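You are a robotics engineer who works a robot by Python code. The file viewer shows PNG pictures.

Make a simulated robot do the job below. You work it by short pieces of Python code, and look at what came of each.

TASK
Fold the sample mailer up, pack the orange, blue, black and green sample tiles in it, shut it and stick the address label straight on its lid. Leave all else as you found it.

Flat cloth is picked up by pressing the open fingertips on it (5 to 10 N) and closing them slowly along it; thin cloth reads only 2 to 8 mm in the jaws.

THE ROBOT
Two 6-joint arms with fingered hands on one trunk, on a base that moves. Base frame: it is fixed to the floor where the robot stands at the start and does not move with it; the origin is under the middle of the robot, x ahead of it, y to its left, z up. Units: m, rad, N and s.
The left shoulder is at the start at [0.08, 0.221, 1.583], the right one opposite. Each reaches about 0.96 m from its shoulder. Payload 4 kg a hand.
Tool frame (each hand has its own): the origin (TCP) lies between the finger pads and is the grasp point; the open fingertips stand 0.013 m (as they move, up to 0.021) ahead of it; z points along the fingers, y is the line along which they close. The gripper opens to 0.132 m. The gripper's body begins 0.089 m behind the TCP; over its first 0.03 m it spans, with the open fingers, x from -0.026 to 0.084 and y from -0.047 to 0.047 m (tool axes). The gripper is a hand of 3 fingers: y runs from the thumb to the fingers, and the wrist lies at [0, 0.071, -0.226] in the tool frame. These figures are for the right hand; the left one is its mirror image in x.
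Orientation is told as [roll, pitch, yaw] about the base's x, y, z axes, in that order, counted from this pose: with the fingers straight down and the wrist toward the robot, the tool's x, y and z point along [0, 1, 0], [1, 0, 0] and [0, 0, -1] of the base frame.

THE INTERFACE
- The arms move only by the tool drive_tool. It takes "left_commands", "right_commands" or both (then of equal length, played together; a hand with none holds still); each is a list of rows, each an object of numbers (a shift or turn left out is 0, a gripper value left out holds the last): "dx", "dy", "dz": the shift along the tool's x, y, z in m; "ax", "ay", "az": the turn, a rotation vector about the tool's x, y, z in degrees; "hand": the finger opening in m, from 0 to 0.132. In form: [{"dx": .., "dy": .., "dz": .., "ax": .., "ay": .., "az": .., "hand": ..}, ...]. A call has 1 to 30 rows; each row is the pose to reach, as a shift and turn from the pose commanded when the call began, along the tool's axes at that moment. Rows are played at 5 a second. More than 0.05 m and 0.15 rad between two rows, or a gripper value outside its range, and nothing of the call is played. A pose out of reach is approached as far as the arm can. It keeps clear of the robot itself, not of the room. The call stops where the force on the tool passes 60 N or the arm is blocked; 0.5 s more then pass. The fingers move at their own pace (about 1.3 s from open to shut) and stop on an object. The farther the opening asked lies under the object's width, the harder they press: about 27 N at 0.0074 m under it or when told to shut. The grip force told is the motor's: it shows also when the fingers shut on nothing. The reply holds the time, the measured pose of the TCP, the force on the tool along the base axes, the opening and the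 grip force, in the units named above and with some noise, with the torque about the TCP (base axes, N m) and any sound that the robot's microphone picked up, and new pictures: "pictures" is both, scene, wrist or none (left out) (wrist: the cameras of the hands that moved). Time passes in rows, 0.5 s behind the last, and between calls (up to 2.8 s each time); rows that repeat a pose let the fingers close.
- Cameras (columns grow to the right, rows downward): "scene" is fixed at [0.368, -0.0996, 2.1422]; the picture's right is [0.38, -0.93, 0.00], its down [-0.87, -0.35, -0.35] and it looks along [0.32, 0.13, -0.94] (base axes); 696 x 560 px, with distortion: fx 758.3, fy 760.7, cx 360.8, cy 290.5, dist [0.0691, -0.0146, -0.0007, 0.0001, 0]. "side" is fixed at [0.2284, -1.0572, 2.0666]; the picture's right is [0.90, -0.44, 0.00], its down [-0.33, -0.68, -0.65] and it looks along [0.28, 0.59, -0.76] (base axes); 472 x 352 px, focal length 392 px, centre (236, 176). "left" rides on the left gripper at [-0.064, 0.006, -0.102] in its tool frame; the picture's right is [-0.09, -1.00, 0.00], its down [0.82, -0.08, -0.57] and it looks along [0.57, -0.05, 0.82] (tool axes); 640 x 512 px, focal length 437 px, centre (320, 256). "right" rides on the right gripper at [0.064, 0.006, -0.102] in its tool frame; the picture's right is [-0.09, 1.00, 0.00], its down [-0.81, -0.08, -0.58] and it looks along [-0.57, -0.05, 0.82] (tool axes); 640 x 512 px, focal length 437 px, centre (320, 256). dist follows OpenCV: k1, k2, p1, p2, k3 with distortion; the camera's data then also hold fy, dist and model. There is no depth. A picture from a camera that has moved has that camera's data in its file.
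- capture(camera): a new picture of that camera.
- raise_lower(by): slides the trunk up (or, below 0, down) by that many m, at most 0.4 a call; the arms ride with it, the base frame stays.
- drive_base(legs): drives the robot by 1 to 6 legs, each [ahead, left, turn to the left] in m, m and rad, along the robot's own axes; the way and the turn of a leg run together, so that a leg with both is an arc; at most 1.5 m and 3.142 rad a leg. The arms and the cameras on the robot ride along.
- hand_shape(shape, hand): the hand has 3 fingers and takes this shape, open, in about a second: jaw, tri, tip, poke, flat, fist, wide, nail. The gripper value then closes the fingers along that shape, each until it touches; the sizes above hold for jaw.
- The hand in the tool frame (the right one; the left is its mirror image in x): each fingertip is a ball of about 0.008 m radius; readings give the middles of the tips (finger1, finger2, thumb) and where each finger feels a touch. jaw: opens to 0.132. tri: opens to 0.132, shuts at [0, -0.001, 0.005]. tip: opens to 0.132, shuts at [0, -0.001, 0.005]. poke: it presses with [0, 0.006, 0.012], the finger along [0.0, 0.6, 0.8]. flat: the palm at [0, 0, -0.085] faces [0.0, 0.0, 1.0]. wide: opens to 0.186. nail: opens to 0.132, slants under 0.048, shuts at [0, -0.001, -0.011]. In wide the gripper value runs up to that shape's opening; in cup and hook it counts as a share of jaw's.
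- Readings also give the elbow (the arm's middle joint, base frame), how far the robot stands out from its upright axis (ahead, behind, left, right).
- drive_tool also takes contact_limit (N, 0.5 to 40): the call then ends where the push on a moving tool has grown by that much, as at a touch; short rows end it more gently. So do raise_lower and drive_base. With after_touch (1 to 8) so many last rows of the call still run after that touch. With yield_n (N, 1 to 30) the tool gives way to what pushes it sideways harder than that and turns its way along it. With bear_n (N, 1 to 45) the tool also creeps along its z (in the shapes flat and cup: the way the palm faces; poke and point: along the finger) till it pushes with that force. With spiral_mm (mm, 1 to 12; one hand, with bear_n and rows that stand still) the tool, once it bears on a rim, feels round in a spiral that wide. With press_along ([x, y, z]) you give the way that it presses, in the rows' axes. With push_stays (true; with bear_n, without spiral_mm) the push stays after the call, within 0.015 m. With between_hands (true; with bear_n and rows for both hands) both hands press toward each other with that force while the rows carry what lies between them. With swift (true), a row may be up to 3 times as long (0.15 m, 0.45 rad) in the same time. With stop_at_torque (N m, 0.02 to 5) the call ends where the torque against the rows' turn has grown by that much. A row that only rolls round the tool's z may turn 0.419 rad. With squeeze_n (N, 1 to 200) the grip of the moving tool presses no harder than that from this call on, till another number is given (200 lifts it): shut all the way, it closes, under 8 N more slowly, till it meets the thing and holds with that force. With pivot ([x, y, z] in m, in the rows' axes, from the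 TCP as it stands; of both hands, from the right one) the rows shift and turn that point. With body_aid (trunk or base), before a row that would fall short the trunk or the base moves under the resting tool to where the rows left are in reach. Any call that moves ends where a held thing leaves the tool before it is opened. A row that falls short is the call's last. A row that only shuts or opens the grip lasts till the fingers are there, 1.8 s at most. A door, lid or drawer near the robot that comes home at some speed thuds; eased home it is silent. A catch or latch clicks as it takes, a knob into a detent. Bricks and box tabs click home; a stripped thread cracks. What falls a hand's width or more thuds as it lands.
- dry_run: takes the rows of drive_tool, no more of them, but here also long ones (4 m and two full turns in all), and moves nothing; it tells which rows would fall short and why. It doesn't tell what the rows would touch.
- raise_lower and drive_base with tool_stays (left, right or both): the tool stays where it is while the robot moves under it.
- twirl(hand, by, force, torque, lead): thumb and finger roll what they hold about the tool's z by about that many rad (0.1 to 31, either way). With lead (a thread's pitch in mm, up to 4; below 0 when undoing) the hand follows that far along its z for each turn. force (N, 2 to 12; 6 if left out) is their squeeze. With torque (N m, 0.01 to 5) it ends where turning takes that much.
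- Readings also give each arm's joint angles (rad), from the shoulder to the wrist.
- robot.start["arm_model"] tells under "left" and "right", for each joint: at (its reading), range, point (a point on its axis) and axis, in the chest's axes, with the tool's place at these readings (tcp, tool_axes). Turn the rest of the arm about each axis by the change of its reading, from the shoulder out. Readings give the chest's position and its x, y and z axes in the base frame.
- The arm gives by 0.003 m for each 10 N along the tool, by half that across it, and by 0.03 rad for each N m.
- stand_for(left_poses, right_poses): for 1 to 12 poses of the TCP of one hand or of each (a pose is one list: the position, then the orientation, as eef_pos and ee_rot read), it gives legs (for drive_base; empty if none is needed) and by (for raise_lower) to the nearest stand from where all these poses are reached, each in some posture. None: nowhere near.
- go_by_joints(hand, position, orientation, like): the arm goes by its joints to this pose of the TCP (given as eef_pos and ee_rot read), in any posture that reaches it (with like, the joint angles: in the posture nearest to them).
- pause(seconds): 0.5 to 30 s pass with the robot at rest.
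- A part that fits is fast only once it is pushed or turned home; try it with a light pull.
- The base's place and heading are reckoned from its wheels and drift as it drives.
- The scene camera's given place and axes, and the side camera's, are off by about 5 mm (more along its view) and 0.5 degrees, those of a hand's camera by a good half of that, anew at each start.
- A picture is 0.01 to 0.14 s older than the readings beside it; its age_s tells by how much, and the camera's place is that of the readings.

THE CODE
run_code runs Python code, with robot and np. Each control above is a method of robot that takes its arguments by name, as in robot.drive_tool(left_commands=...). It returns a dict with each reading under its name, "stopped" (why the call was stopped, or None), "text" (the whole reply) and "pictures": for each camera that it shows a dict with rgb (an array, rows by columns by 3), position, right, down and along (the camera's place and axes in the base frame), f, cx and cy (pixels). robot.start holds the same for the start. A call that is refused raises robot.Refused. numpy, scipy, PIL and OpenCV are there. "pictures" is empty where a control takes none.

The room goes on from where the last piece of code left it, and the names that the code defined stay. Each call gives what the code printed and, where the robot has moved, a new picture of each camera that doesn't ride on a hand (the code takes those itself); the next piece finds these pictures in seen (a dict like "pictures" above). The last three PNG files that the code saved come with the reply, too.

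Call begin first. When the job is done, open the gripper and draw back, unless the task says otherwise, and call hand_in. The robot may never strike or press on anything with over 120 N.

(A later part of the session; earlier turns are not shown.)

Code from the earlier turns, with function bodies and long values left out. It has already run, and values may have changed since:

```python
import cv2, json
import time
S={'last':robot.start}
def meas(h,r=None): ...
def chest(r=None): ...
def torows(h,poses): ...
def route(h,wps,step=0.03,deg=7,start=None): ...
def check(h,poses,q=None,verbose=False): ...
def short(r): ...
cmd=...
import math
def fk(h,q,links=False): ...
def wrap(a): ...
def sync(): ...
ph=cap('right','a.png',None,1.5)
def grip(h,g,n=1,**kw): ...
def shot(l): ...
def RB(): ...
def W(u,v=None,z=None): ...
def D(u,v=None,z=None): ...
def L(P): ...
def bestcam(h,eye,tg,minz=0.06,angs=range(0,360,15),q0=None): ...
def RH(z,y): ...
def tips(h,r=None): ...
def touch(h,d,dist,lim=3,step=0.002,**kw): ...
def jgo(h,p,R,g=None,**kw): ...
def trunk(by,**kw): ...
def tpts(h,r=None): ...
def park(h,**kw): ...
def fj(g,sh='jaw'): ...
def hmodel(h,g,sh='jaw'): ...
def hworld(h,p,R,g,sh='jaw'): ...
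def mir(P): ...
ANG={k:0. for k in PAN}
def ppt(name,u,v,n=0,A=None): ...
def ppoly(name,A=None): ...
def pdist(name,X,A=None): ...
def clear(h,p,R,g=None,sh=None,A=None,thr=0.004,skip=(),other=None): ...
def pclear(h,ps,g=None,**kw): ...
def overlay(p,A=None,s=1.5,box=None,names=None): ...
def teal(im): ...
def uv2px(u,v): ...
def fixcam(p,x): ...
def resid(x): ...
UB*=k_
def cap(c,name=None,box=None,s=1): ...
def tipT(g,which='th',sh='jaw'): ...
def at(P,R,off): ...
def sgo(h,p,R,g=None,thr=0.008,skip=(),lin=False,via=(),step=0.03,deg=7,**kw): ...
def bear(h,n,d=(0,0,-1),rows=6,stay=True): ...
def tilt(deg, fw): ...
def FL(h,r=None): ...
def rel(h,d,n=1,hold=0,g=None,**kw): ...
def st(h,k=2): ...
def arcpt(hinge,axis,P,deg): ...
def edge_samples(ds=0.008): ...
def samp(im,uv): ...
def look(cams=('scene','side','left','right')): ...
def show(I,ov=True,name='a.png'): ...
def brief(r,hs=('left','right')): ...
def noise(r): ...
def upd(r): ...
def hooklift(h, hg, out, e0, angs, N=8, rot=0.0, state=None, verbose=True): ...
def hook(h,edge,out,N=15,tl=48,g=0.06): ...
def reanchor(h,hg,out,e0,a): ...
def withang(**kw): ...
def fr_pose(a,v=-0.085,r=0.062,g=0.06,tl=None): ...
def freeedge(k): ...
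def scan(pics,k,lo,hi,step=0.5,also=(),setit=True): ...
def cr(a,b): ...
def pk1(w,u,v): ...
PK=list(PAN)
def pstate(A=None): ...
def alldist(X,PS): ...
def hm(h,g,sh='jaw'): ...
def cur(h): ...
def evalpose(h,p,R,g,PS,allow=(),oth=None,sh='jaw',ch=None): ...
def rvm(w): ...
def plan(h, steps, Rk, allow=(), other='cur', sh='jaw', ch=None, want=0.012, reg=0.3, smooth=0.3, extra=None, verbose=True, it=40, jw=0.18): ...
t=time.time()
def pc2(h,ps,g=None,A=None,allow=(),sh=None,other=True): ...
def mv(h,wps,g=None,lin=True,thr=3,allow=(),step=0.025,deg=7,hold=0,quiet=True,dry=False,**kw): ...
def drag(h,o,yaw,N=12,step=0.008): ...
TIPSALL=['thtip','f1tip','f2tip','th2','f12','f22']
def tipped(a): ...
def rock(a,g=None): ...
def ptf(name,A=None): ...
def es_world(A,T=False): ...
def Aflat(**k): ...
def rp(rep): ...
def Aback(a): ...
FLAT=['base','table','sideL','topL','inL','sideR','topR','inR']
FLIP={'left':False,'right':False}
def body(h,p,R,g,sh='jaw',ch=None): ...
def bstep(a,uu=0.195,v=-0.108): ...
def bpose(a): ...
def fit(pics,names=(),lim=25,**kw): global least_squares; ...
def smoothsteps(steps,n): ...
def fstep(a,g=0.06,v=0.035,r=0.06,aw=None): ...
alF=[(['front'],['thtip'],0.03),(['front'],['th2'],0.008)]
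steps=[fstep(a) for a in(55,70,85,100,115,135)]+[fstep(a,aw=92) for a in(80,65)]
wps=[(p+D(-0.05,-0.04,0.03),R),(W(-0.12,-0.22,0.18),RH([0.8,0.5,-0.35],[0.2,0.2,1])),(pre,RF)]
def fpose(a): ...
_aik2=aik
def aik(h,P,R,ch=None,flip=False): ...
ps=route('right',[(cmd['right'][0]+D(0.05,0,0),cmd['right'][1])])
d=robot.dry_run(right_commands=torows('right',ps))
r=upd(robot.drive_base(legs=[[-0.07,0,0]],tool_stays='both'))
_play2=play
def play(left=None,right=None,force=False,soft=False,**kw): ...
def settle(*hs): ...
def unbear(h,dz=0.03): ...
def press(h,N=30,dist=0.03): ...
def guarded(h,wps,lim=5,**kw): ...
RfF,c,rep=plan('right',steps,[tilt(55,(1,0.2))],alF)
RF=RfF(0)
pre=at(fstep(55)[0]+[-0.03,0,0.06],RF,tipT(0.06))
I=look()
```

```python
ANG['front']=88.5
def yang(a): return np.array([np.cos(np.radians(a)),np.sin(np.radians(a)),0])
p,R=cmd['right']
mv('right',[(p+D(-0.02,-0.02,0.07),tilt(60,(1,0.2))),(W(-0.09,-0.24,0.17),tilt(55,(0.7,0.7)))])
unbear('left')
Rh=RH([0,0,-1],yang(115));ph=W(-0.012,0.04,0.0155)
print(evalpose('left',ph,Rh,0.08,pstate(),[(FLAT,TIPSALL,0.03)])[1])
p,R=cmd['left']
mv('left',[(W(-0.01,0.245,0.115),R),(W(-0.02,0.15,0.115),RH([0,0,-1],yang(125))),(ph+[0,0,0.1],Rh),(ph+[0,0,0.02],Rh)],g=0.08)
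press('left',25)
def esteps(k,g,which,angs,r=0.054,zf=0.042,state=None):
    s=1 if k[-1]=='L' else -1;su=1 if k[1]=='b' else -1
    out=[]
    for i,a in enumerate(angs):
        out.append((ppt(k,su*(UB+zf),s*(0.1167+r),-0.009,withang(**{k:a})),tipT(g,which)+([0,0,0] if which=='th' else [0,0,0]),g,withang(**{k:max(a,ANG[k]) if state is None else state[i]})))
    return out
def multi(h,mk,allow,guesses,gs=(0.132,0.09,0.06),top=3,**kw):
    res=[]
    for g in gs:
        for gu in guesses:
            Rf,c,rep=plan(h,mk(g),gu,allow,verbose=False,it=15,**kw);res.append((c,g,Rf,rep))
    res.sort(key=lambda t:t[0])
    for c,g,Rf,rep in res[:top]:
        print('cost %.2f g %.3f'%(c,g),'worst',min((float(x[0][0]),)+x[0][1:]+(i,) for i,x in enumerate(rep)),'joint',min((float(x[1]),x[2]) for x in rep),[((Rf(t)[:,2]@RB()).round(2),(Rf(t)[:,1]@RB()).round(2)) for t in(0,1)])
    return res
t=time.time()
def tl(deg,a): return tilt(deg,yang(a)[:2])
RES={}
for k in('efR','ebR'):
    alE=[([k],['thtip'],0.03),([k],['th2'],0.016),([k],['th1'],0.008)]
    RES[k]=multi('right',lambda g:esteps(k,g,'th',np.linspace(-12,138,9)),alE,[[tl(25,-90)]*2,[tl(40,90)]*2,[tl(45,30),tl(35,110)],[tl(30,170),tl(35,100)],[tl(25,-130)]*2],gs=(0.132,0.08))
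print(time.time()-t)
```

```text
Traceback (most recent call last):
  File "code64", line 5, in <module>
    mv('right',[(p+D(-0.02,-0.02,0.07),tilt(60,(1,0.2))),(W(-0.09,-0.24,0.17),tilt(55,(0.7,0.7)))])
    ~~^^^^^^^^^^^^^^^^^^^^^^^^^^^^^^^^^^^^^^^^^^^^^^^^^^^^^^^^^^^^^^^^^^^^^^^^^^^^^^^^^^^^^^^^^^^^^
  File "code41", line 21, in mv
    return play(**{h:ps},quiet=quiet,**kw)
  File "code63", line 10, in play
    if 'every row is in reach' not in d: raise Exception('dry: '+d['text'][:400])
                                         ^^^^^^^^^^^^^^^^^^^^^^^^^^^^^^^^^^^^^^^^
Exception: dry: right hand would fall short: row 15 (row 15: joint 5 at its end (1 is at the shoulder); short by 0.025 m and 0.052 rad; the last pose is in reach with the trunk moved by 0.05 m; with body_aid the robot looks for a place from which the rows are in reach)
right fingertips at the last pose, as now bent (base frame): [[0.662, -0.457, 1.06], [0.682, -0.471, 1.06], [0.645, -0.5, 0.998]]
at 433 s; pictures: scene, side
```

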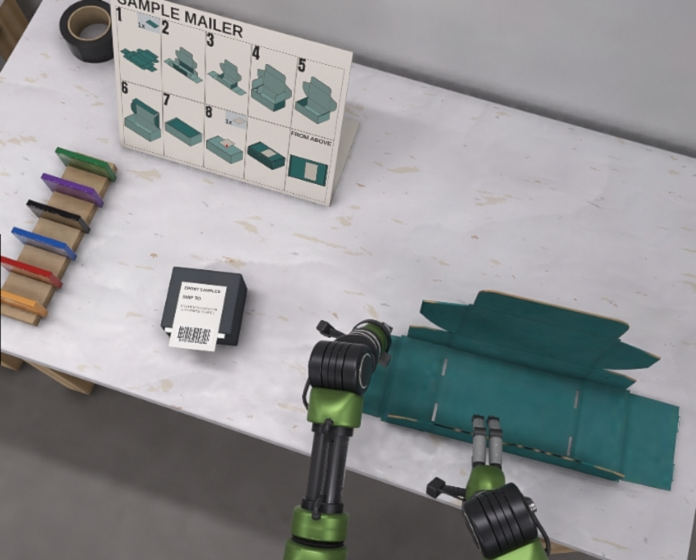

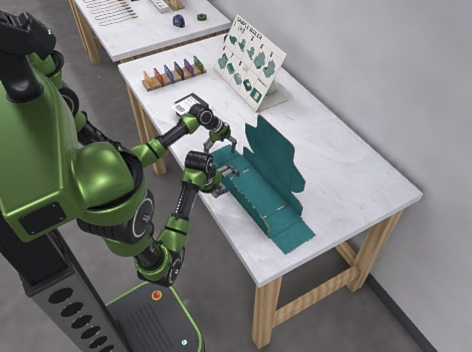

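```python
OBOX=[((0.58,0.235,0.86),(0.77,0.39,0.945)),((0.90,0.19,0.86),(1.16,0.64,1.17)),((0.52,0.58,0.86),(0.88,0.70,0.965))]
_ev=evalpose
def evalpose(h,p,R,g,PS,allow=(),oth=None,sh='jaw',ch=None):
    X,rad,nm,q,mg=body(h,p,R,g,sh,ch);d=np.vstack([alldist(X,PS),X[None,:,2]])-rad;names=PK+['table']
    if oth is not None:
        d=np.vstack([d,(np.linalg.norm(X[:,None]-oth[0][None],axis=2)-oth[1][None]).min(1)-rad-0.01]);names=names+['other']
    Xw=W(X)
    for i,(lo,hi) in enumerate(OBOX):
        d=np.vstack([d,np.linalg.norm(np.maximum(0,np.maximum(np.array(lo)-Xw,Xw-np.array(hi))),axis=1)-rad]);names=names+['ob%d'%i]
    for pn,parts,off in allow:
        msk=np.isin(nm,parts) if parts is not None else np.ones(len(nm),bool)
        for k in pn:
            if k in names: d[names.index(k),msk]+=off
    i,j=np.unravel_index(d.argmin(),d.shape)
    return d,(round(float(d[i,j])*1000,1),names[i],str(nm[j])),q,mg
rng=np.random.default_rng(0)
def rrt(h,p,R,g=None,want=0.02,allow=(),start=None,tmax=25):
    o='left' if h=='right' else 'right';oth=body(o,*cur(o))[:2];PS=pstate();g=S['last'][h+'_finger_gap'] if g is None else g;sh=S['last'][h+'_shape'];c,Rc=chest();a=start or cmd[h]
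    e0=evalpose(h,a[0],a[1],g,PS,allow,oth,sh);e1=evalpose(h,p,R,g,PS,allow,oth,sh);q0,q1=e0[2],e1[2];c0,c1=e0[1][0]/1000,e1[1][0]/1000
    if c1<0.001 or e1[3].min()<0.02: raise Exception('goal bad %s %s'%(e1[1],e1[3].round(2)))
    jm=min(0.07,e0[3].min()-0.005,e1[3].min()-0.005)
    def pose(q): P,RR=fk(h,q);return c+Rc@P,Rc@RR
    def ok(q):
        P,RR=pose(q);d,w,qq,mg=evalpose(h,P,RR,g,PS,allow,oth,sh)
        return mg.min()>jm and abs(q[5])>0.15 and np.abs(qq-q).max()<0.2 and w[0]/1000>=min(want,c0-0.002+0.15*np.linalg.norm(P-a[0]),c1-0.002+0.15*np.linalg.norm(P-p))
    wt=np.array([0.6,0.6,0,0.45,0.22,0.22,0.16])
    def edge(x,y):
        n=int(np.linalg.norm((y-x)*wt,1)/0.012)+1;ts=np.arange(1,n+1)/n;ts=ts[np.argsort((np.arange(n)*0.618)%1)]
        return all(ok(x+(y-x)*t) for t in ts)
    def ln(P): return sum(np.linalg.norm((y-x)*wt) for x,y in zip(P,P[1:]))
    t0=time.time();path=[q0,q1] if edge(q0,q1) else None
    if path is None:
        T=[[(q0,-1)],[(q1,-1)]];k=0
        while time.time()-t0<tmax and path is None:
            A_,B_=T[k%2],T[1-k%2];k+=1;m=rng.random()
            if m<0.3:
                P,RR=pose(A_[rng.integers(len(A_))][0]);qs=aik(h,P+rng.normal(size=3)*0.02+[0,0,0.03]-RR[:,2]*0.02,RR,None,FLIP[h])[0]
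            else: qs=q0+(q1-q0)*rng.random()+rng.normal(size=7)*np.array([.25,.25,0,.3,.4,.35,.4])*(0.5+(time.time()-t0)/10)
            i=int(np.argmin([np.linalg.norm((n[0]-qs)*wt) for n in A_]));d=qs-A_[i][0];qs=A_[i][0]+d*min(1,0.15/(np.linalg.norm(d*wt)+1e-9))
            if not edge(A_[i][0],qs): continue
            A_.append((qs,i));j=int(np.argmin([np.linalg.norm((n[0]-qs)*wt) for n in B_]))
            if edge(qs,B_[j][0]):
                def br(Tr,i):
                    o_=[]
                    while i>=0: o_.append(Tr[i][0]);i=Tr[i][1]
                    return o_
                path=br(A_,len(A_)-1)[::-1]+br(B_,j)
                if A_ is T[1]: path=path[::-1]
        if path is None: raise Exception('no path; start %s goal %s'%(e0[1],e1[1]))
        for it in range(25):
            if len(path)<3: break
            i,j=sorted(rng.choice(len(path)-1,2,replace=False));x=path[i]+(path[i+1]-path[i])*rng.random();y=path[j]+(path[j+1]-path[j])*rng.random()
            if edge(x,y): path=path[:i+1]+[x,y]+path[j+1:]
    ps=[];last=pose(q0)
    for x,y in zip(path,path[1:]):
        for t in np.linspace(0,1,max(2,int(np.linalg.norm((y-x)*wt,1)/0.004)))[1:]:
            P=pose(x+(y-x)*t)
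            if np.linalg.norm(P[0]-last[0])>0.016 or np.linalg.norm(cv2.Rodrigues(P[1]@last[1].T)[0])>0.085: ps.append(P);last=P
    return ps+[(np.array(p),R)]
def goto(h,p,R,g=None,**kw):
    g0=S['last'][h+'_finger_gap']
    if g is not None and abs(g-g0)>0.004:
        o='left' if h=='right' else 'right';w=evalpose(h,*cmd[h],g,pstate(),kw.get('allow',()),body(o,*cur(o))[:2],S['last'][h+'_shape'])[1]
        if w[0]>4: grip(h,g,2,quiet=True);g=None
    else: g=None
    play(**{h:rrt(h,p,R,**kw)},quiet=True)
    if g is not None: grip(h,g,2,quiet=True)
    settle(h)
    if np.linalg.norm(cmd[h][0]-p)>0.0015: play(**{h:[(np.array(p),R)]},quiet=True)
def tl(deg,a): return tilt(deg,yang(a)[:2])
t=time.time();goto('right',W(-0.06,-0.27,0.16),tl(50,75));print(time.time()-t)
unbear('left')
Rh=RH([0,0,-1],yang(115));ph=W(-0.012,0.04,0.0155)
print(evalpose('left',ph,Rh,0.08,pstate(),[(FLAT,TIPSALL,0.03)])[1])
goto('left',ph+[0,0,0.02],Rh,0.08)
press('left',25)
def esteps(k,g,which,angs,r=0.054,zf=0.042,state=None):
    s=1 if k[-1]=='L' else -1;su=1 if k[1]=='b' else -1
    return [(ppt(k,su*(UB+zf),s*(0.1167+r),-0.009,withang(**{k:a})),tipT(g,which),g,withang(**{k:max(a,ANG[k]) if state is None else state[i]})) for i,a in enumerate(angs)]
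def multi(h,mk,allow,guesses,gs=(0.132,0.09,0.06),top=3,**kw):
    res=[]
    for g in gs:
        for gu in guesses:
            Rf,c,rep=plan(h,mk(g),gu,allow,verbose=False,it=15,**kw);res.append((c,g,Rf,rep))
    res.sort(key=lambda t:t[0])
    for c,g,Rf,rep in res[:top]:
        print('cost %.2f g %.3f'%(c,g),'worst',min((float(x[0][0]),)+x[0][1:]+(i,) for i,x in enumerate(rep)),'joint',min((float(x[1]),x[2]) for x in rep),[((Rf(t)[:,2]@RB()).round(2),(Rf(t)[:,1]@RB()).round(2)) for t in(0,1)])
    return res
t=time.time();RES={}
for k in('efR','ebR'):
    alE=[([k],['thtip'],0.03),([k],['th2'],0.016),([k],['th1'],0.008)]
    RES[k]=multi('right',lambda g:esteps(k,g,'th',np.linspace(-12,138,9)),alE,[[tl(25,-90)]*2,[tl(40,90)]*2,[tl(45,30),tl(35,110)],[tl(30,170),tl(35,100)],[tl(25,-130)]*2],gs=(0.132,0.08))
print(time.time()-t)
```

```text
Traceback (most recent call last):
  File "code65", line 72, in <module>
    t=time.time();goto('right',W(-0.06,-0.27,0.16),tl(50,75));print(time.time()-t)
                  ~~~~^^^^^^^^^^^^^^^^^^^^^^^^^^^^^^^^^^^^^^^
  File "code65", line 67, in goto
    play(**{h:rrt(h,p,R,**kw)},quiet=True)
              ~~~^^^^^^^^^^^^
  File "code65", line 21, in rrt
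    if c1<0.001 or e1[3].min()<0.02: raise Exception('goal bad %s %s'%(e1[1],e1[3].round(2)))
                                     ^^^^^^^^^^^^^^^^^^^^^^^^^^^^^^^^^^^^^^^^^^^^^^^^^^^^^^^^
Exception: goal bad (114.6, 'efR', 'thtip') [ 1.5   1.48  1.23  0.8   2.66 -0.09  1.44]
at 433 s; pictures: none, as the robot has not moved
```

```python
unbear('left',0.04);trunk(0.06,tool_stays='both')
goto('right',W(-0.04,-0.27,0.14),tl(55,85))
Rh=RH([0,0,-1],yang(115));ph=W(-0.012,0.04,0.0155)
print(evalpose('left',ph,Rh,0.08,pstate(),[(FLAT,TIPSALL,0.03)])[1::2])
goto('left',ph+[0,0,0.02],Rh,0.08)
press('left',25)
def esteps(k,g,which,angs,r=0.054,zf=0.042,state=None):
    s=1 if k[-1]=='L' else -1;su=1 if k[1]=='b' else -1
    return [(ppt(k,su*(UB+zf),s*(0.1167+r),-0.009,withang(**{k:a})),tipT(g,which),g,withang(**{k:max(a,ANG[k]) if state is None else state[i]})) for i,a in enumerate(angs)]
def multi(h,mk,allow,guesses,gs=(0.132,0.09,0.06),top=3,**kw):
    res=[]
    for g in gs:
        for gu in guesses:
            Rf,c,rep=plan(h,mk(g),gu,allow,verbose=False,it=15,**kw);res.append((c,g,Rf,rep))
    res.sort(key=lambda t:t[0])
    for c,g,Rf,rep in res[:top]:
        print('cost %.2f g %.3f'%(c,g),'worst',min((float(x[0][0]),)+x[0][1:]+(i,) for i,x in enumerate(rep)),'joint',min((float(x[1]),x[2]) for x in rep),[((Rf(t)[:,2]@RB()).round(2),(Rf(t)[:,1]@RB()).round(2)) for t in(0,1)])
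    return res
t=time.time();RES={}
for k in('efR','ebR'):
    alE=[([k],['thtip'],0.03),([k],['th2'],0.016),([k],['th1'],0.008)]
    RES[k]=multi('right',lambda g:esteps(k,g,'th',np.linspace(-12,138,9)),alE,[[tl(25,-90)]*2,[tl(40,90)]*2,[tl(45,30),tl(35,110)],[tl(30,170),tl(35,100)],[tl(25,-130)]*2],gs=(0.132,0.08))
print(time.time()-t)
```

```text
[0.1054, -0.3323, 1.4825] None
((7.9, 'lid', 'cam'), array([1.6394, 1.5063, 1.0457, 1.0306, 2.2704, 0.8505, 0.9133]))
  left L [-0.0129  0.0415  0.0168] F [-0.4 -0.2  0.9] gap 0.0797 g 0.0 q [-0.23  0.34  1.24  0.59 -1.17  2.1 ]
   | stopped in row 12 (left hand): the force on the tool changed by as much as was asked; the 
  left L [-0.0124  0.0399  0.0164] F [-5.2  0.8 20.3] gap 0.0796 g 0.0 q [-0.23  0.35  1.21  0.59 -1.16  2.09]
cost 0.01 g 0.080 worst (12.0, 'other', 'f22', 8) joint (0.34, 5) [(array([ 0.08,  0.67, -0.73]), array([-0.09,  0.74,  0.67])), (array([ 0.04,  0.71, -0.7 ]), array([-0.27,  0.69,  0.68]))]
cost 0.01 g 0.132 worst (12.0, 'efR', 'th1', 1) joint (0.33, 5) [(array([ 0.02,  0.71, -0.7 ]), array([-0.21,  0.69,  0.69])), (array([-0.01,  0.76, -0.65]), array([-0.34,  0.61,  0.71]))]
cost 0.01 g 0.132 worst (11.9, 'efR', 'th1', 1) joint (0.34, 5) [(array([ 0.16, -0.19, -0.97]), array([-0.07, -0.98,  0.18])), (array([-0.04, -0.13, -0.99]), array([-0.02, -0.99,  0.13]))]
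cost 0.05 g 0.132 worst (11.4, 'efR', 'f2tip', 8) joint (0.18, 3) [(array([-0.41,  0.22, -0.89]), array([-0.8 , -0.56,  0.23])), (array([ 0.02, -0.22, -0.98]), array([-0.57, -0.8 ,  0.17]))]
cost 0.07 g 0.132 worst (10.5, 'ebR', 'th1', 1) joint (0.18, 3) [(array([-0.27, -0.01, -0.96]), array([-0.55, -0.82,  0.16])), (array([-0.19,  0.22, -0.96]), array([-0.39, -0.91, -0.13]))]
cost 0.08 g 0.132 worst (12.0, 'ebR', 'th1', 1) joint (0.19, 6) [(array([-0.38,  0.52, -0.77]), array([-0.84,  0.15,  0.52])), (array([-0.01,  0.89, -0.45]), array([-0.07,  0.45,  0.89]))]
49.415611743927
at 457 s; pictures: scene, side
```

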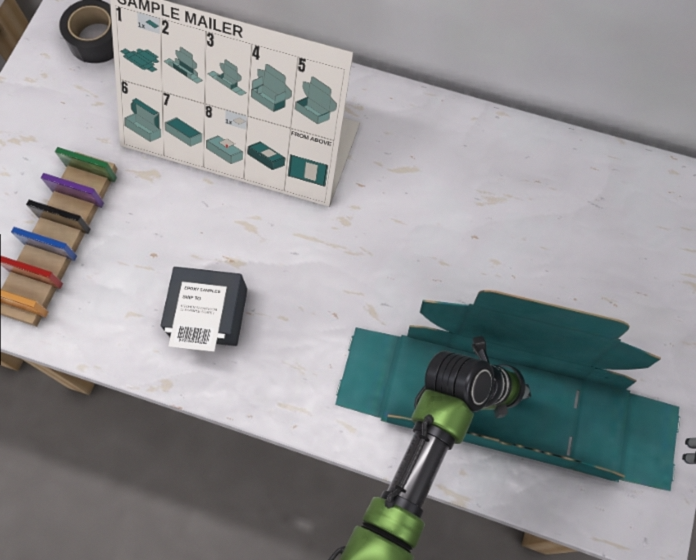

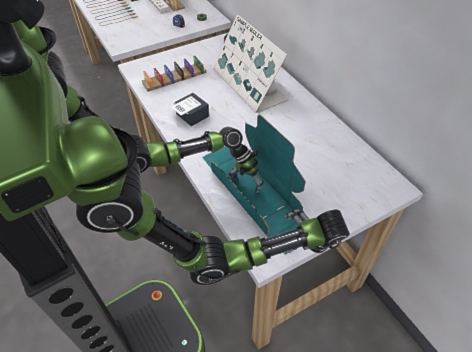

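```python
def mkpose(Rf,stepf,a0,a1):
    def f(a):
        R=Rf(float(np.clip((a-a0)/(a1-a0),0,1)));s=stepf(a);return (at(s[0],R,s[1]),R)
    return f
def arc(h,f,a,b,d=3,hold=2,**kw):
    n=int(np.ceil(abs(b-a)/d));ps=[f(t) for t in np.linspace(a,b,n+1)[1:]];return play(**{h:ps+[ps[-1]]*hold},quiet=True,**kw)
def arcclear(h,f,angs,A,g=None,allow=()): return pc2(h,[f(a) for a in angs],g,A,allow)
I=look(('scene','side','left'));fit(list(I.values()),[])
c,g,Rf,rep=RES['efR'][0];fE=mkpose(Rf,lambda a,g=g:esteps('efR',g,'th',[a])[0],-12,138)
goto('right',*fE(-12),g)
arc('right',fE,-12,60);st('right');arc('right',fE,60,132);st('right')
print(arcclear('right',fE,range(60,85,5),withang(efR=90)))
arc('right',fE,132,68,4);st('right')
ANG['efR']=90;I=look();scan([I['right'],I['scene']],'front',78,100);scan([I['right'],I['scene'],I['left']],'efR',65,115);show(I)
```

```text
fit n [200, 189] med 0.49 o [ 0.7081 -0.2327] yaw 8.49 {}
  tip [-0.0339 -0.1534  0.0444] F [-1.6 -0.7 -0.4] touch [None, None, [-0.0302, -0.1467, 0.0443]]  []
  tip [-0.0315 -0.0888  0.0445] F [ 0.5 -1.1  0.6] touch [None, None, [-0.0371, -0.0826, 0.045]]  []
(9.2, 'efR', 'thtip', 4)
  tip [-0.0308 -0.1478  0.0444] F [ 0.1 -0.2 -0.3] touch [None, None, None]  []
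scan front 88.5 [(88.5, 0.17), (88.0, 0.01)]
scan efR 91.0 [(91.0, 0.18), (96.5, 0.01), (112.5, 0.08)]
at 479 s; pictures: scene, side, a.png
```

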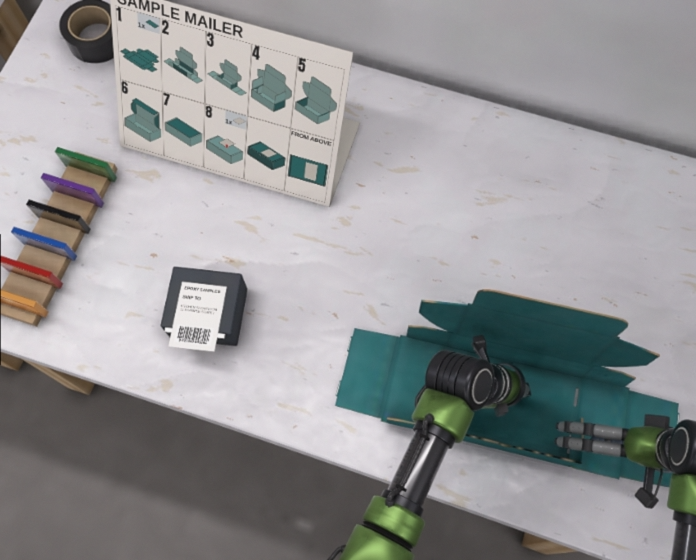

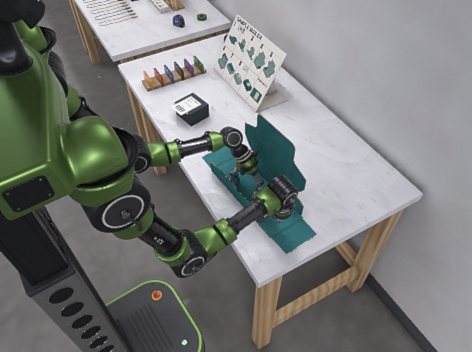

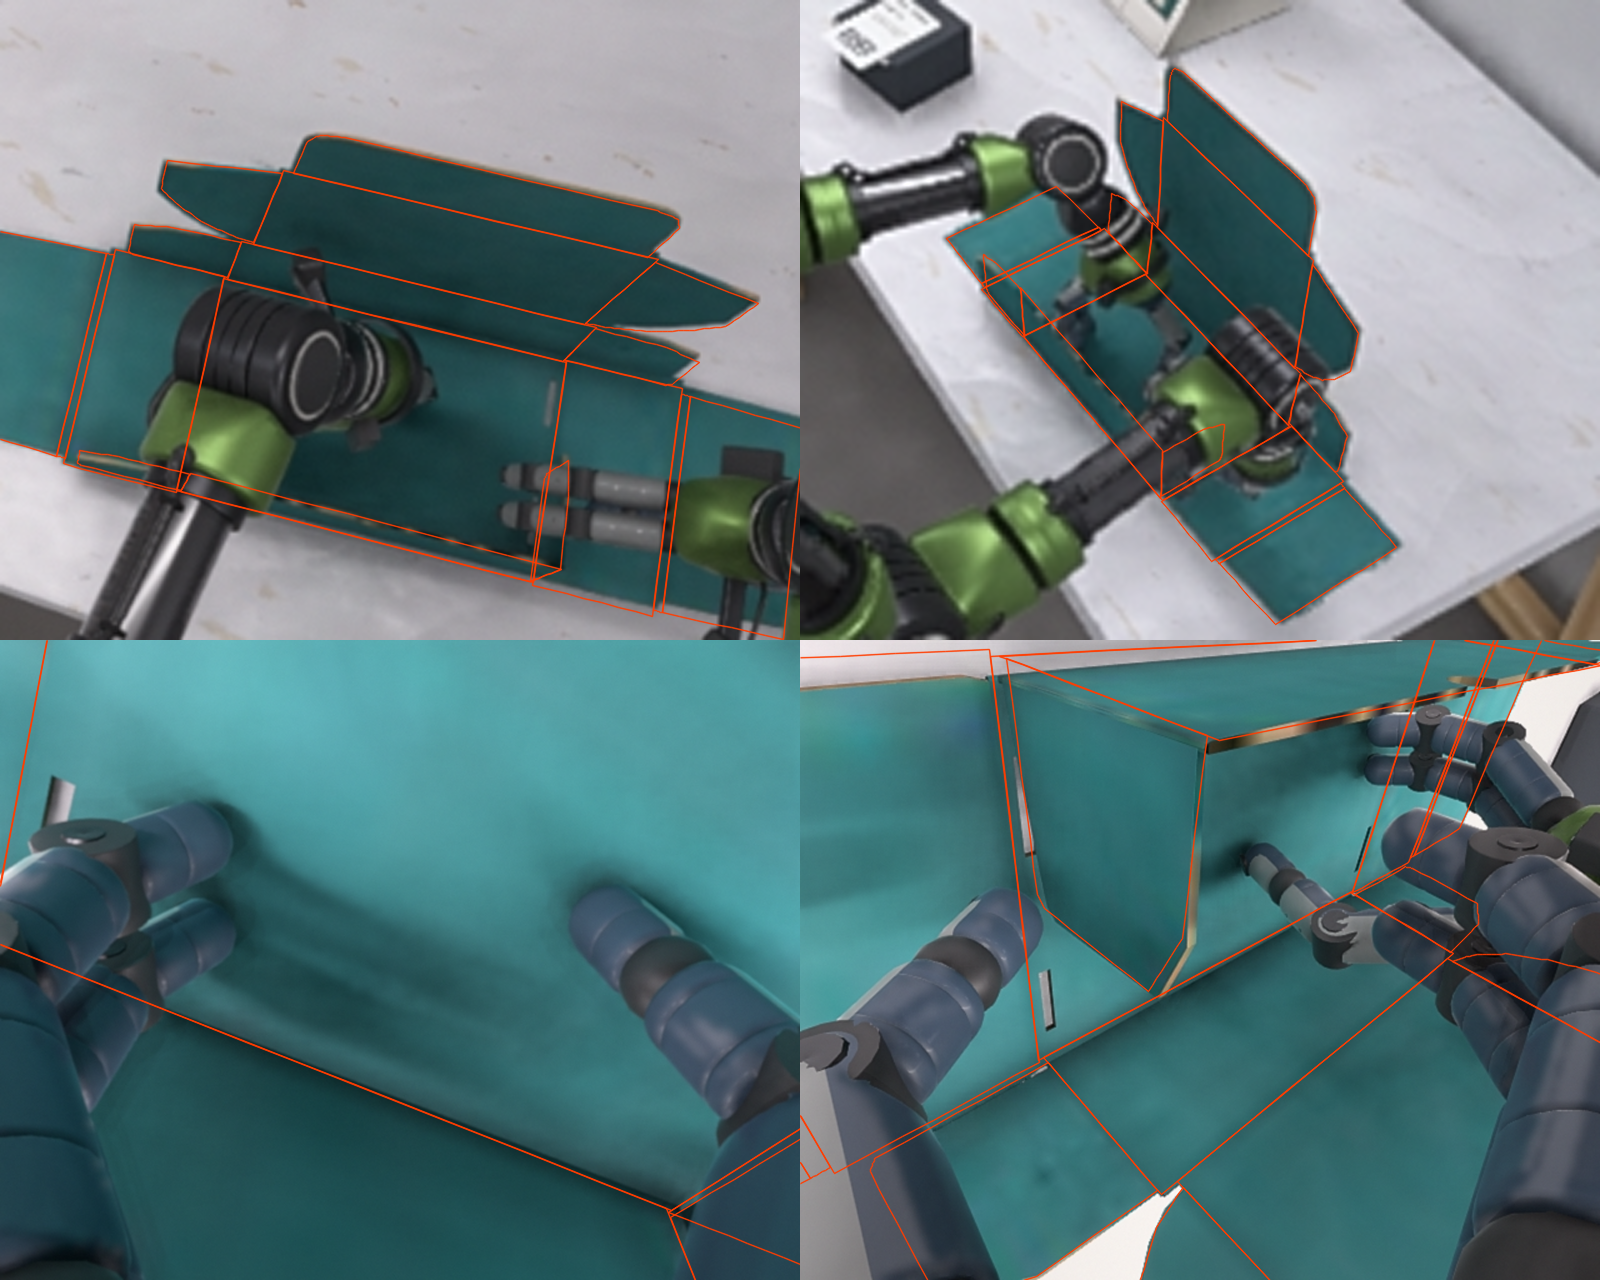

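```python
k='ebR';alE=[([k],['thtip'],0.03),([k],['th2'],0.016),([k],['th1'],0.008)]
res=multi('right',lambda g:esteps(k,g,'th',np.linspace(-12,138,11),r=0.052),alE,[[RH([-0.38,0.52,-0.77],[-0.84,0.15,0.52]),RH([0,0.89,-0.45],[-0.07,0.45,0.89])],[tl(50,110),tl(45,90)]],gs=(0.132,0.08),want=0.016)
c,g,Rf,rep=res[0];rp(rep)
fE=mkpose(Rf,lambda a,g=g:esteps('ebR',g,'th',[a],r=0.052)[0],-12,138)
print(arcclear('right',fE,range(60,85,5),withang(ebR=90),g))
goto('right',*fE(-12),g)
arc('right',fE,-12,60);st('right');arc('right',fE,60,100);st('right');arc('right',fE,100,132);st('right')
arc('right',fE,132,68,4);st('right')
ANG['ebR']=90;I=look();fit([I['scene'],I['side']],['back','lid']);scan([I['right'],I['scene'],I['left']],'ebR',65,115);show(I)
```

```text
cost 0.03 g 0.080 worst (16.0, 'wingR', 'body', 10) joint (0.22, 3) [(array([-0.29,  0.66, -0.69]), array([-0.81,  0.22,  0.55])), (array([-0.02,  0.89, -0.46]), array([-0.22,  0.45,  0.87]))]
cost 0.13 g 0.132 worst (12.7, 'ebR', 'th1', 1) joint (0.18, 6) [(array([-0.44,  0.58, -0.69]), array([-0.78,  0.13,  0.61])), (array([-0.  ,  0.92, -0.4 ]), array([-0.11,  0.39,  0.91]))]
cost 0.27 g 0.132 worst (10.7, 'ebR', 'th1', 1) joint (0.18, 3) [(array([-0.34,  0.74, -0.58]), array([-0.67,  0.24,  0.7 ])), (array([ 0.08,  0.89, -0.45]), array([0.03, 0.45, 0.89]))]
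[(16.0, 'wingR', 'f20', 0.22, 3), (17.2, 'ebR', 'th2', 0.33, 3), (18.0, 'ebR', 'th2', 0.44, 6), (18.6, 'ebR', 'th2', 0.53, 6), (19.2, 'ebR', 'th2', 0.63, 6), (19.5, 'ebR', 'th2', 0.63, 5), (19.7, 'ebR', 'th2', 0.61, 5), (19.6, 'ebR', 'th2', 0.6, 5), (19.3, 'ebR', 'th2', 0.59, 5), (18.8, 'ebR', 'th2', 0.6, 5), (16.0, 'wingR', 'body', 0.61, 5)]
(8.9, 'ebR', 'thtip', 4)
  tip [ 0.0399 -0.1518  0.0467] F [ 2.6 -2.7  1.3] touch [None, None, [0.0359, -0.146, 0.0447]]  []
  tip [ 0.0257 -0.1165  0.0483] F [ 0.2 -1.   0.5] touch [None, None, [0.0295, -0.1084, 0.0415]]  []
  tip [ 0.0323 -0.0898  0.046 ] F [-0.8 -1.1  0.4] touch [None, None, [0.0384, -0.0836, 0.0387]]  []
  tip [ 0.0335 -0.1439  0.0462] F [ 0.1 -0.1  0. ] touch [None, None, None]  []
fit n [180, 184] med 0.52 o [ 0.7085 -0.2319] yaw 8.33 {'back': (90.1, np.int64(1)), 'lid': (0.6, np.int64(5))}
scan ebR 94.0 [(94.0, 0.21), (87.0, 0.03), (65.0, 0.0)]
at 499 s; pictures: scene, side, a.png
```

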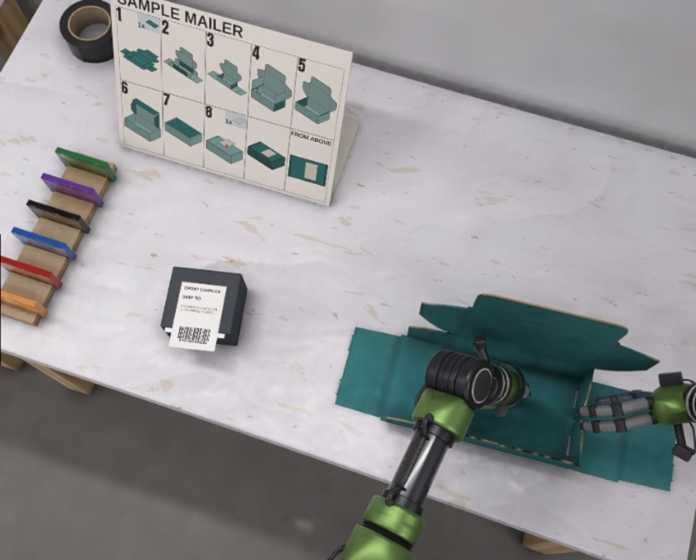

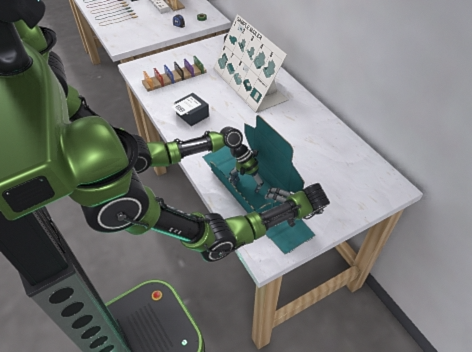

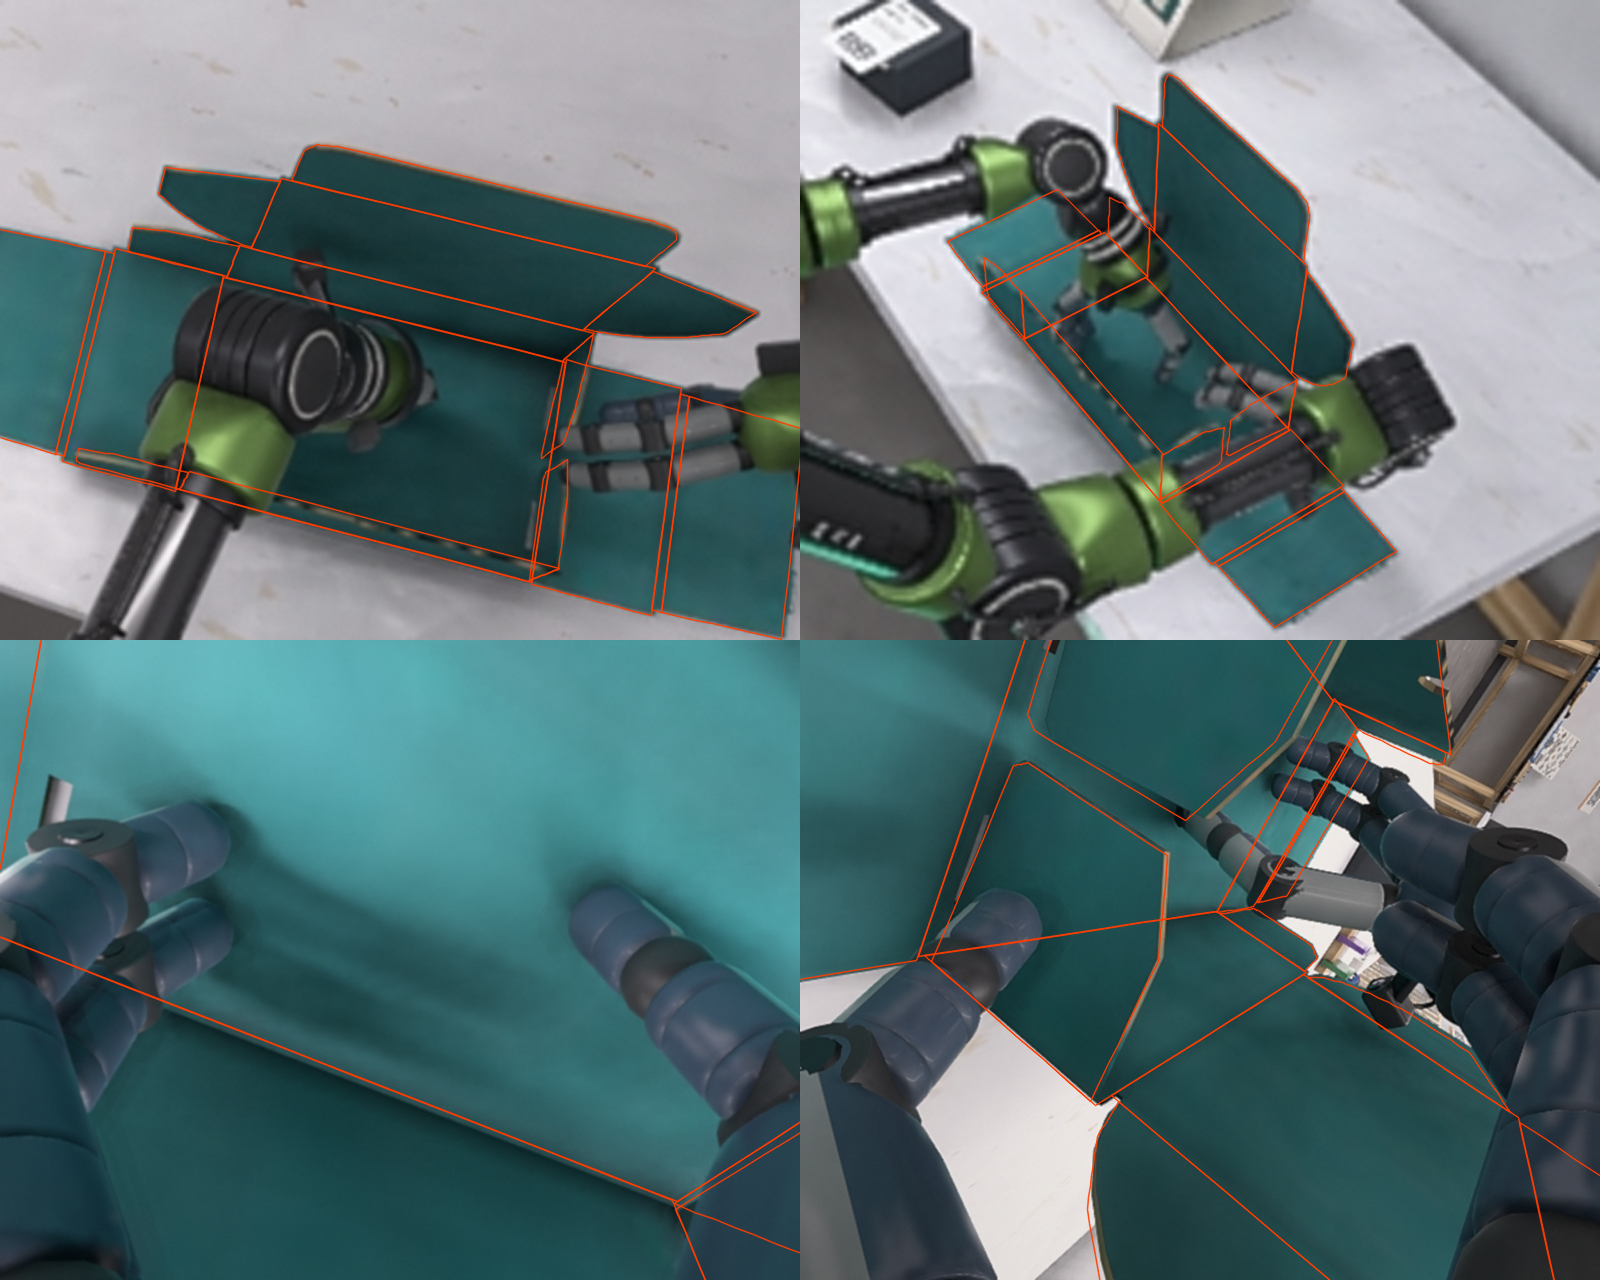

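```python
def mirR(R):
    z=R[:,2]@RB();y=R[:,1]@RB();return RH(z*[1,-1,1],y*[1,-1,1])
scan([I['right']],'efR',80,110)
unbear('left');goto('left',W(-0.05,0.26,0.14),tl(55,-80))
RhR=RH([0,0,-1],yang(-112));phR=W(-0.015,-0.03,0.0155)
print(evalpose('right',phR,RhR,0.08,pstate(),[(FLAT,TIPSALL,0.03)])[1::2])
goto('right',phR+[0,0,0.02],RhR,0.08);press('right',25)
I=look(('scene','side'));fit(list(I.values()),['back','lid'])
k='efL';alE=[([k],['thtip'],0.03),([k],['th2'],0.016),([k],['th1'],0.008)]
res=multi('left',lambda g:esteps(k,g,'th',np.linspace(-12,138,11)),alE,[[mirR(RES['efR'][0][2](0)),mirR(RES['efR'][0][2](1))]],gs=(0.08,),want=0.016)
c,g,Rf,rep=res[0];fE=mkpose(Rf,lambda a,g=g:esteps('efL',g,'th',[a])[0],-12,138)
print(arcclear('left',fE,range(60,85,5),withang(efL=90),g))
assert c<1
goto('left',*fE(-12),g)
arc('left',fE,-12,60);st('left');arc('left',fE,60,131);st('left');arc('left',fE,131,68,4);st('left')
ANG['efL']=90;I=look();scan([I['left'],I['scene']],'front',78,100);scan([I['left'],I['scene']],'efL',65,115);show(I)
```

```text
scan efR 97.0 [(97.0, 0.09)]
Traceback (most recent call last):
  File "code69", line 5, in <module>
    unbear('left');goto('left',W(-0.05,0.26,0.14),tl(55,-80))
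                   ~~~~^^^^^^^^^^^^^^^^^^^^^^^^^^^^^^^^^^^^^^
  File "code65", line 67, in goto
    play(**{h:rrt(h,p,R,**kw)},quiet=True)
    ~~~~^^^^^^^^^^^^^^^^^^^^^^^^^^^^^^^^^^
  File "code63", line 10, in play
    if 'every row is in reach' not in d: raise Exception('dry: '+d['text'][:400])
                                         ^^^^^^^^^^^^^^^^^^^^^^^^^^^^^^^^^^^^^^^^
Exception: dry: left hand would fall short: row 29, 30 (row 29: joint 6 at its end (1 is at the shoulder); short by 0.006 m and 1.815 rad; another posture of the arm reaches the last pose; with body_aid the robot looks for a place from which the rows are in reach)
left fingertips at the last pose, as now bent (base frame): [[0.618, -0.016, 1.035], [0.641, -0.008, 1.035], [0.612, 0.041, 0.957]]
at 501 s; pictures: scene, side
```

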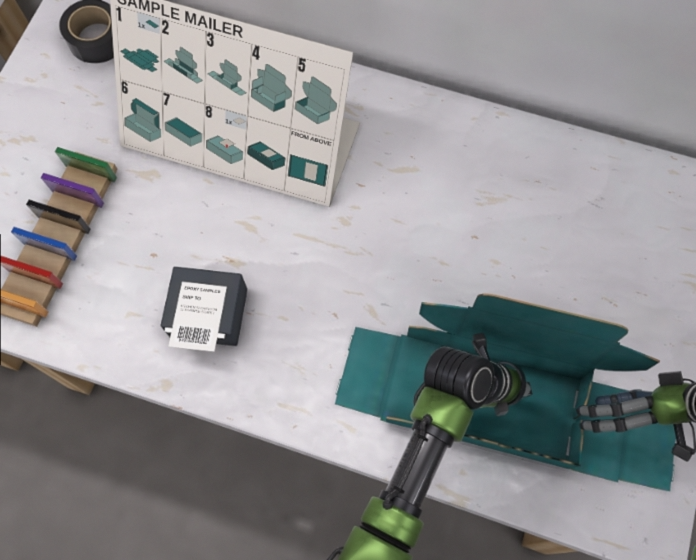

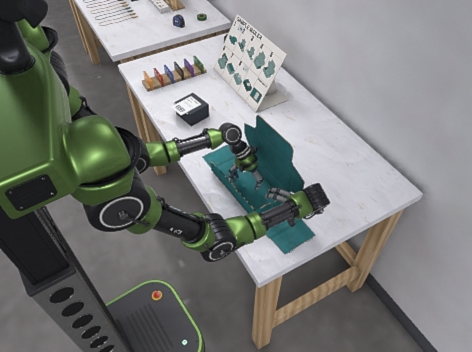

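```python
def play(left=None,right=None,force=False,soft=False,quiet=False,**kw):
    d={h:list(v) for h,v in(('left',left),('right',right)) if v};n=max(len(v) for v in d.values())
    for h in d:
        d[h]+=[d[h][-1]]*(n-len(d[h]))
        if not force:
            c=check(h,d[h])
            if c[0] or c[1][0]<0.005: raise Exception('%s unreachable %s'%(h,c))
    i=0
    while i<n:
        j=i+1
        while j<n and j-i<30 and all(np.linalg.norm(cv2.Rodrigues(v[j][1]@cmd[h][1].T)[0])<2.0 for h,v in d.items()): j+=1
        arg={h+'_commands':torows(h,v[i:j]) for h,v in d.items()}
        if not force:
            dr=robot.dry_run(**arg)
            if 'every row is in reach' not in dr: raise Exception('dry: '+dr['text'][:400])
        r=upd(robot.drive_tool(**arg,**kw));bad=r['stopped'] or short(r)
        for h,v in d.items(): cmd[h]=meas(h,r) if (bad or 'bear_n' in kw or 'yield_n' in kw) else (np.array(v[j-1][0],float),v[j-1][1])
        if bad: break
        i=j
    r['bad']=bad
    if not quiet or (bad and 'changed by as much' not in str(bad)): brief(r,list(d))
    if bad and not soft and 'contact_limit' not in kw: raise Exception('move ended early')
    return r
goto('left',W(-0.05,0.26,0.14),tl(55,-80))
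RhR=RH([0,0,-1],yang(-112));phR=W(-0.015,-0.03,0.0155)
print(evalpose('right',phR,RhR,0.08,pstate(),[(FLAT,TIPSALL,0.03)])[1::2])
goto('right',phR+[0,0,0.02],RhR,0.08);press('right',25)
I=look(('scene','side'));fit(list(I.values()),['back','lid'])
k='efL';alE=[([k],['thtip'],0.03),([k],['th2'],0.016),([k],['th1'],0.008)]
res=multi('left',lambda g:esteps(k,g,'th',np.linspace(-12,138,11)),alE,[[mirR(RES['efR'][0][2](0)),mirR(RES['efR'][0][2](1))]],gs=(0.08,),want=0.016)
c,g,Rf,rep=res[0];fE=mkpose(Rf,lambda a,g=g:esteps('efL',g,'th',[a])[0],-12,138)
print(arcclear('left',fE,range(60,85,5),withang(efL=90),g))
assert c<1
goto('left',*fE(-12),g)
arc('left',fE,-12,60);st('left');arc('left',fE,60,131);st('left');arc('left',fE,131,68,4);st('left')
ANG['efL']=90;I=look();scan([I['left'],I['scene']],'front',78,100);scan([I['left'],I['scene']],'efL',65,115);show(I)
```

```text
((4.4, 'lid', 'cam'), array([1.6172, 1.5076, 1.0278, 1.0315, 2.2689, 0.8507, 0.912 ]))
  right L [-0.0139 -0.0312  0.0166] F [-2.9  0.3 20.8] gap 0.081 g 0.1 q [-0.26  0.36  1.19  0.59 -1.16  2.09]
fit n [221, 243] med 0.5 o [ 0.7082 -0.2326] yaw 8.38 {'back': (89.8, np.int64(9)), 'lid': (0.8, np.int64(5))}
cost 0.01 g 0.080 worst (15.9, 'efL', 'th1', 1) joint (0.44, 2) [(array([ 0.3 , -0.69, -0.66]), array([-0.2 , -0.72,  0.67])), (array([ 0.17, -0.75, -0.64]), array([-0.37, -0.65,  0.67]))]
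(9.2, 'efL', 'thtip', 4)
  tip [-0.034   0.1494  0.0445] F [-0.8  0.8 -0.4] touch [None, None, [-0.0304, 0.1425, 0.0447]]  []
  tip [-0.0307  0.0862  0.047 ] F [0.5 1.  0.1] touch [None, None, [-0.0356, 0.0805, 0.0457]]  []
  tip [-0.0306  0.1454  0.0445] F [-0.2 -0.   0.2] touch [None, None, None]  []
scan front 90.0 [(90.0, 0.09), (80.0, 0.03)]
scan efL 87.0 [(87.0, 0.09), (87.5, 0.06)]
at 555 s; pictures: scene, side, a.png
```

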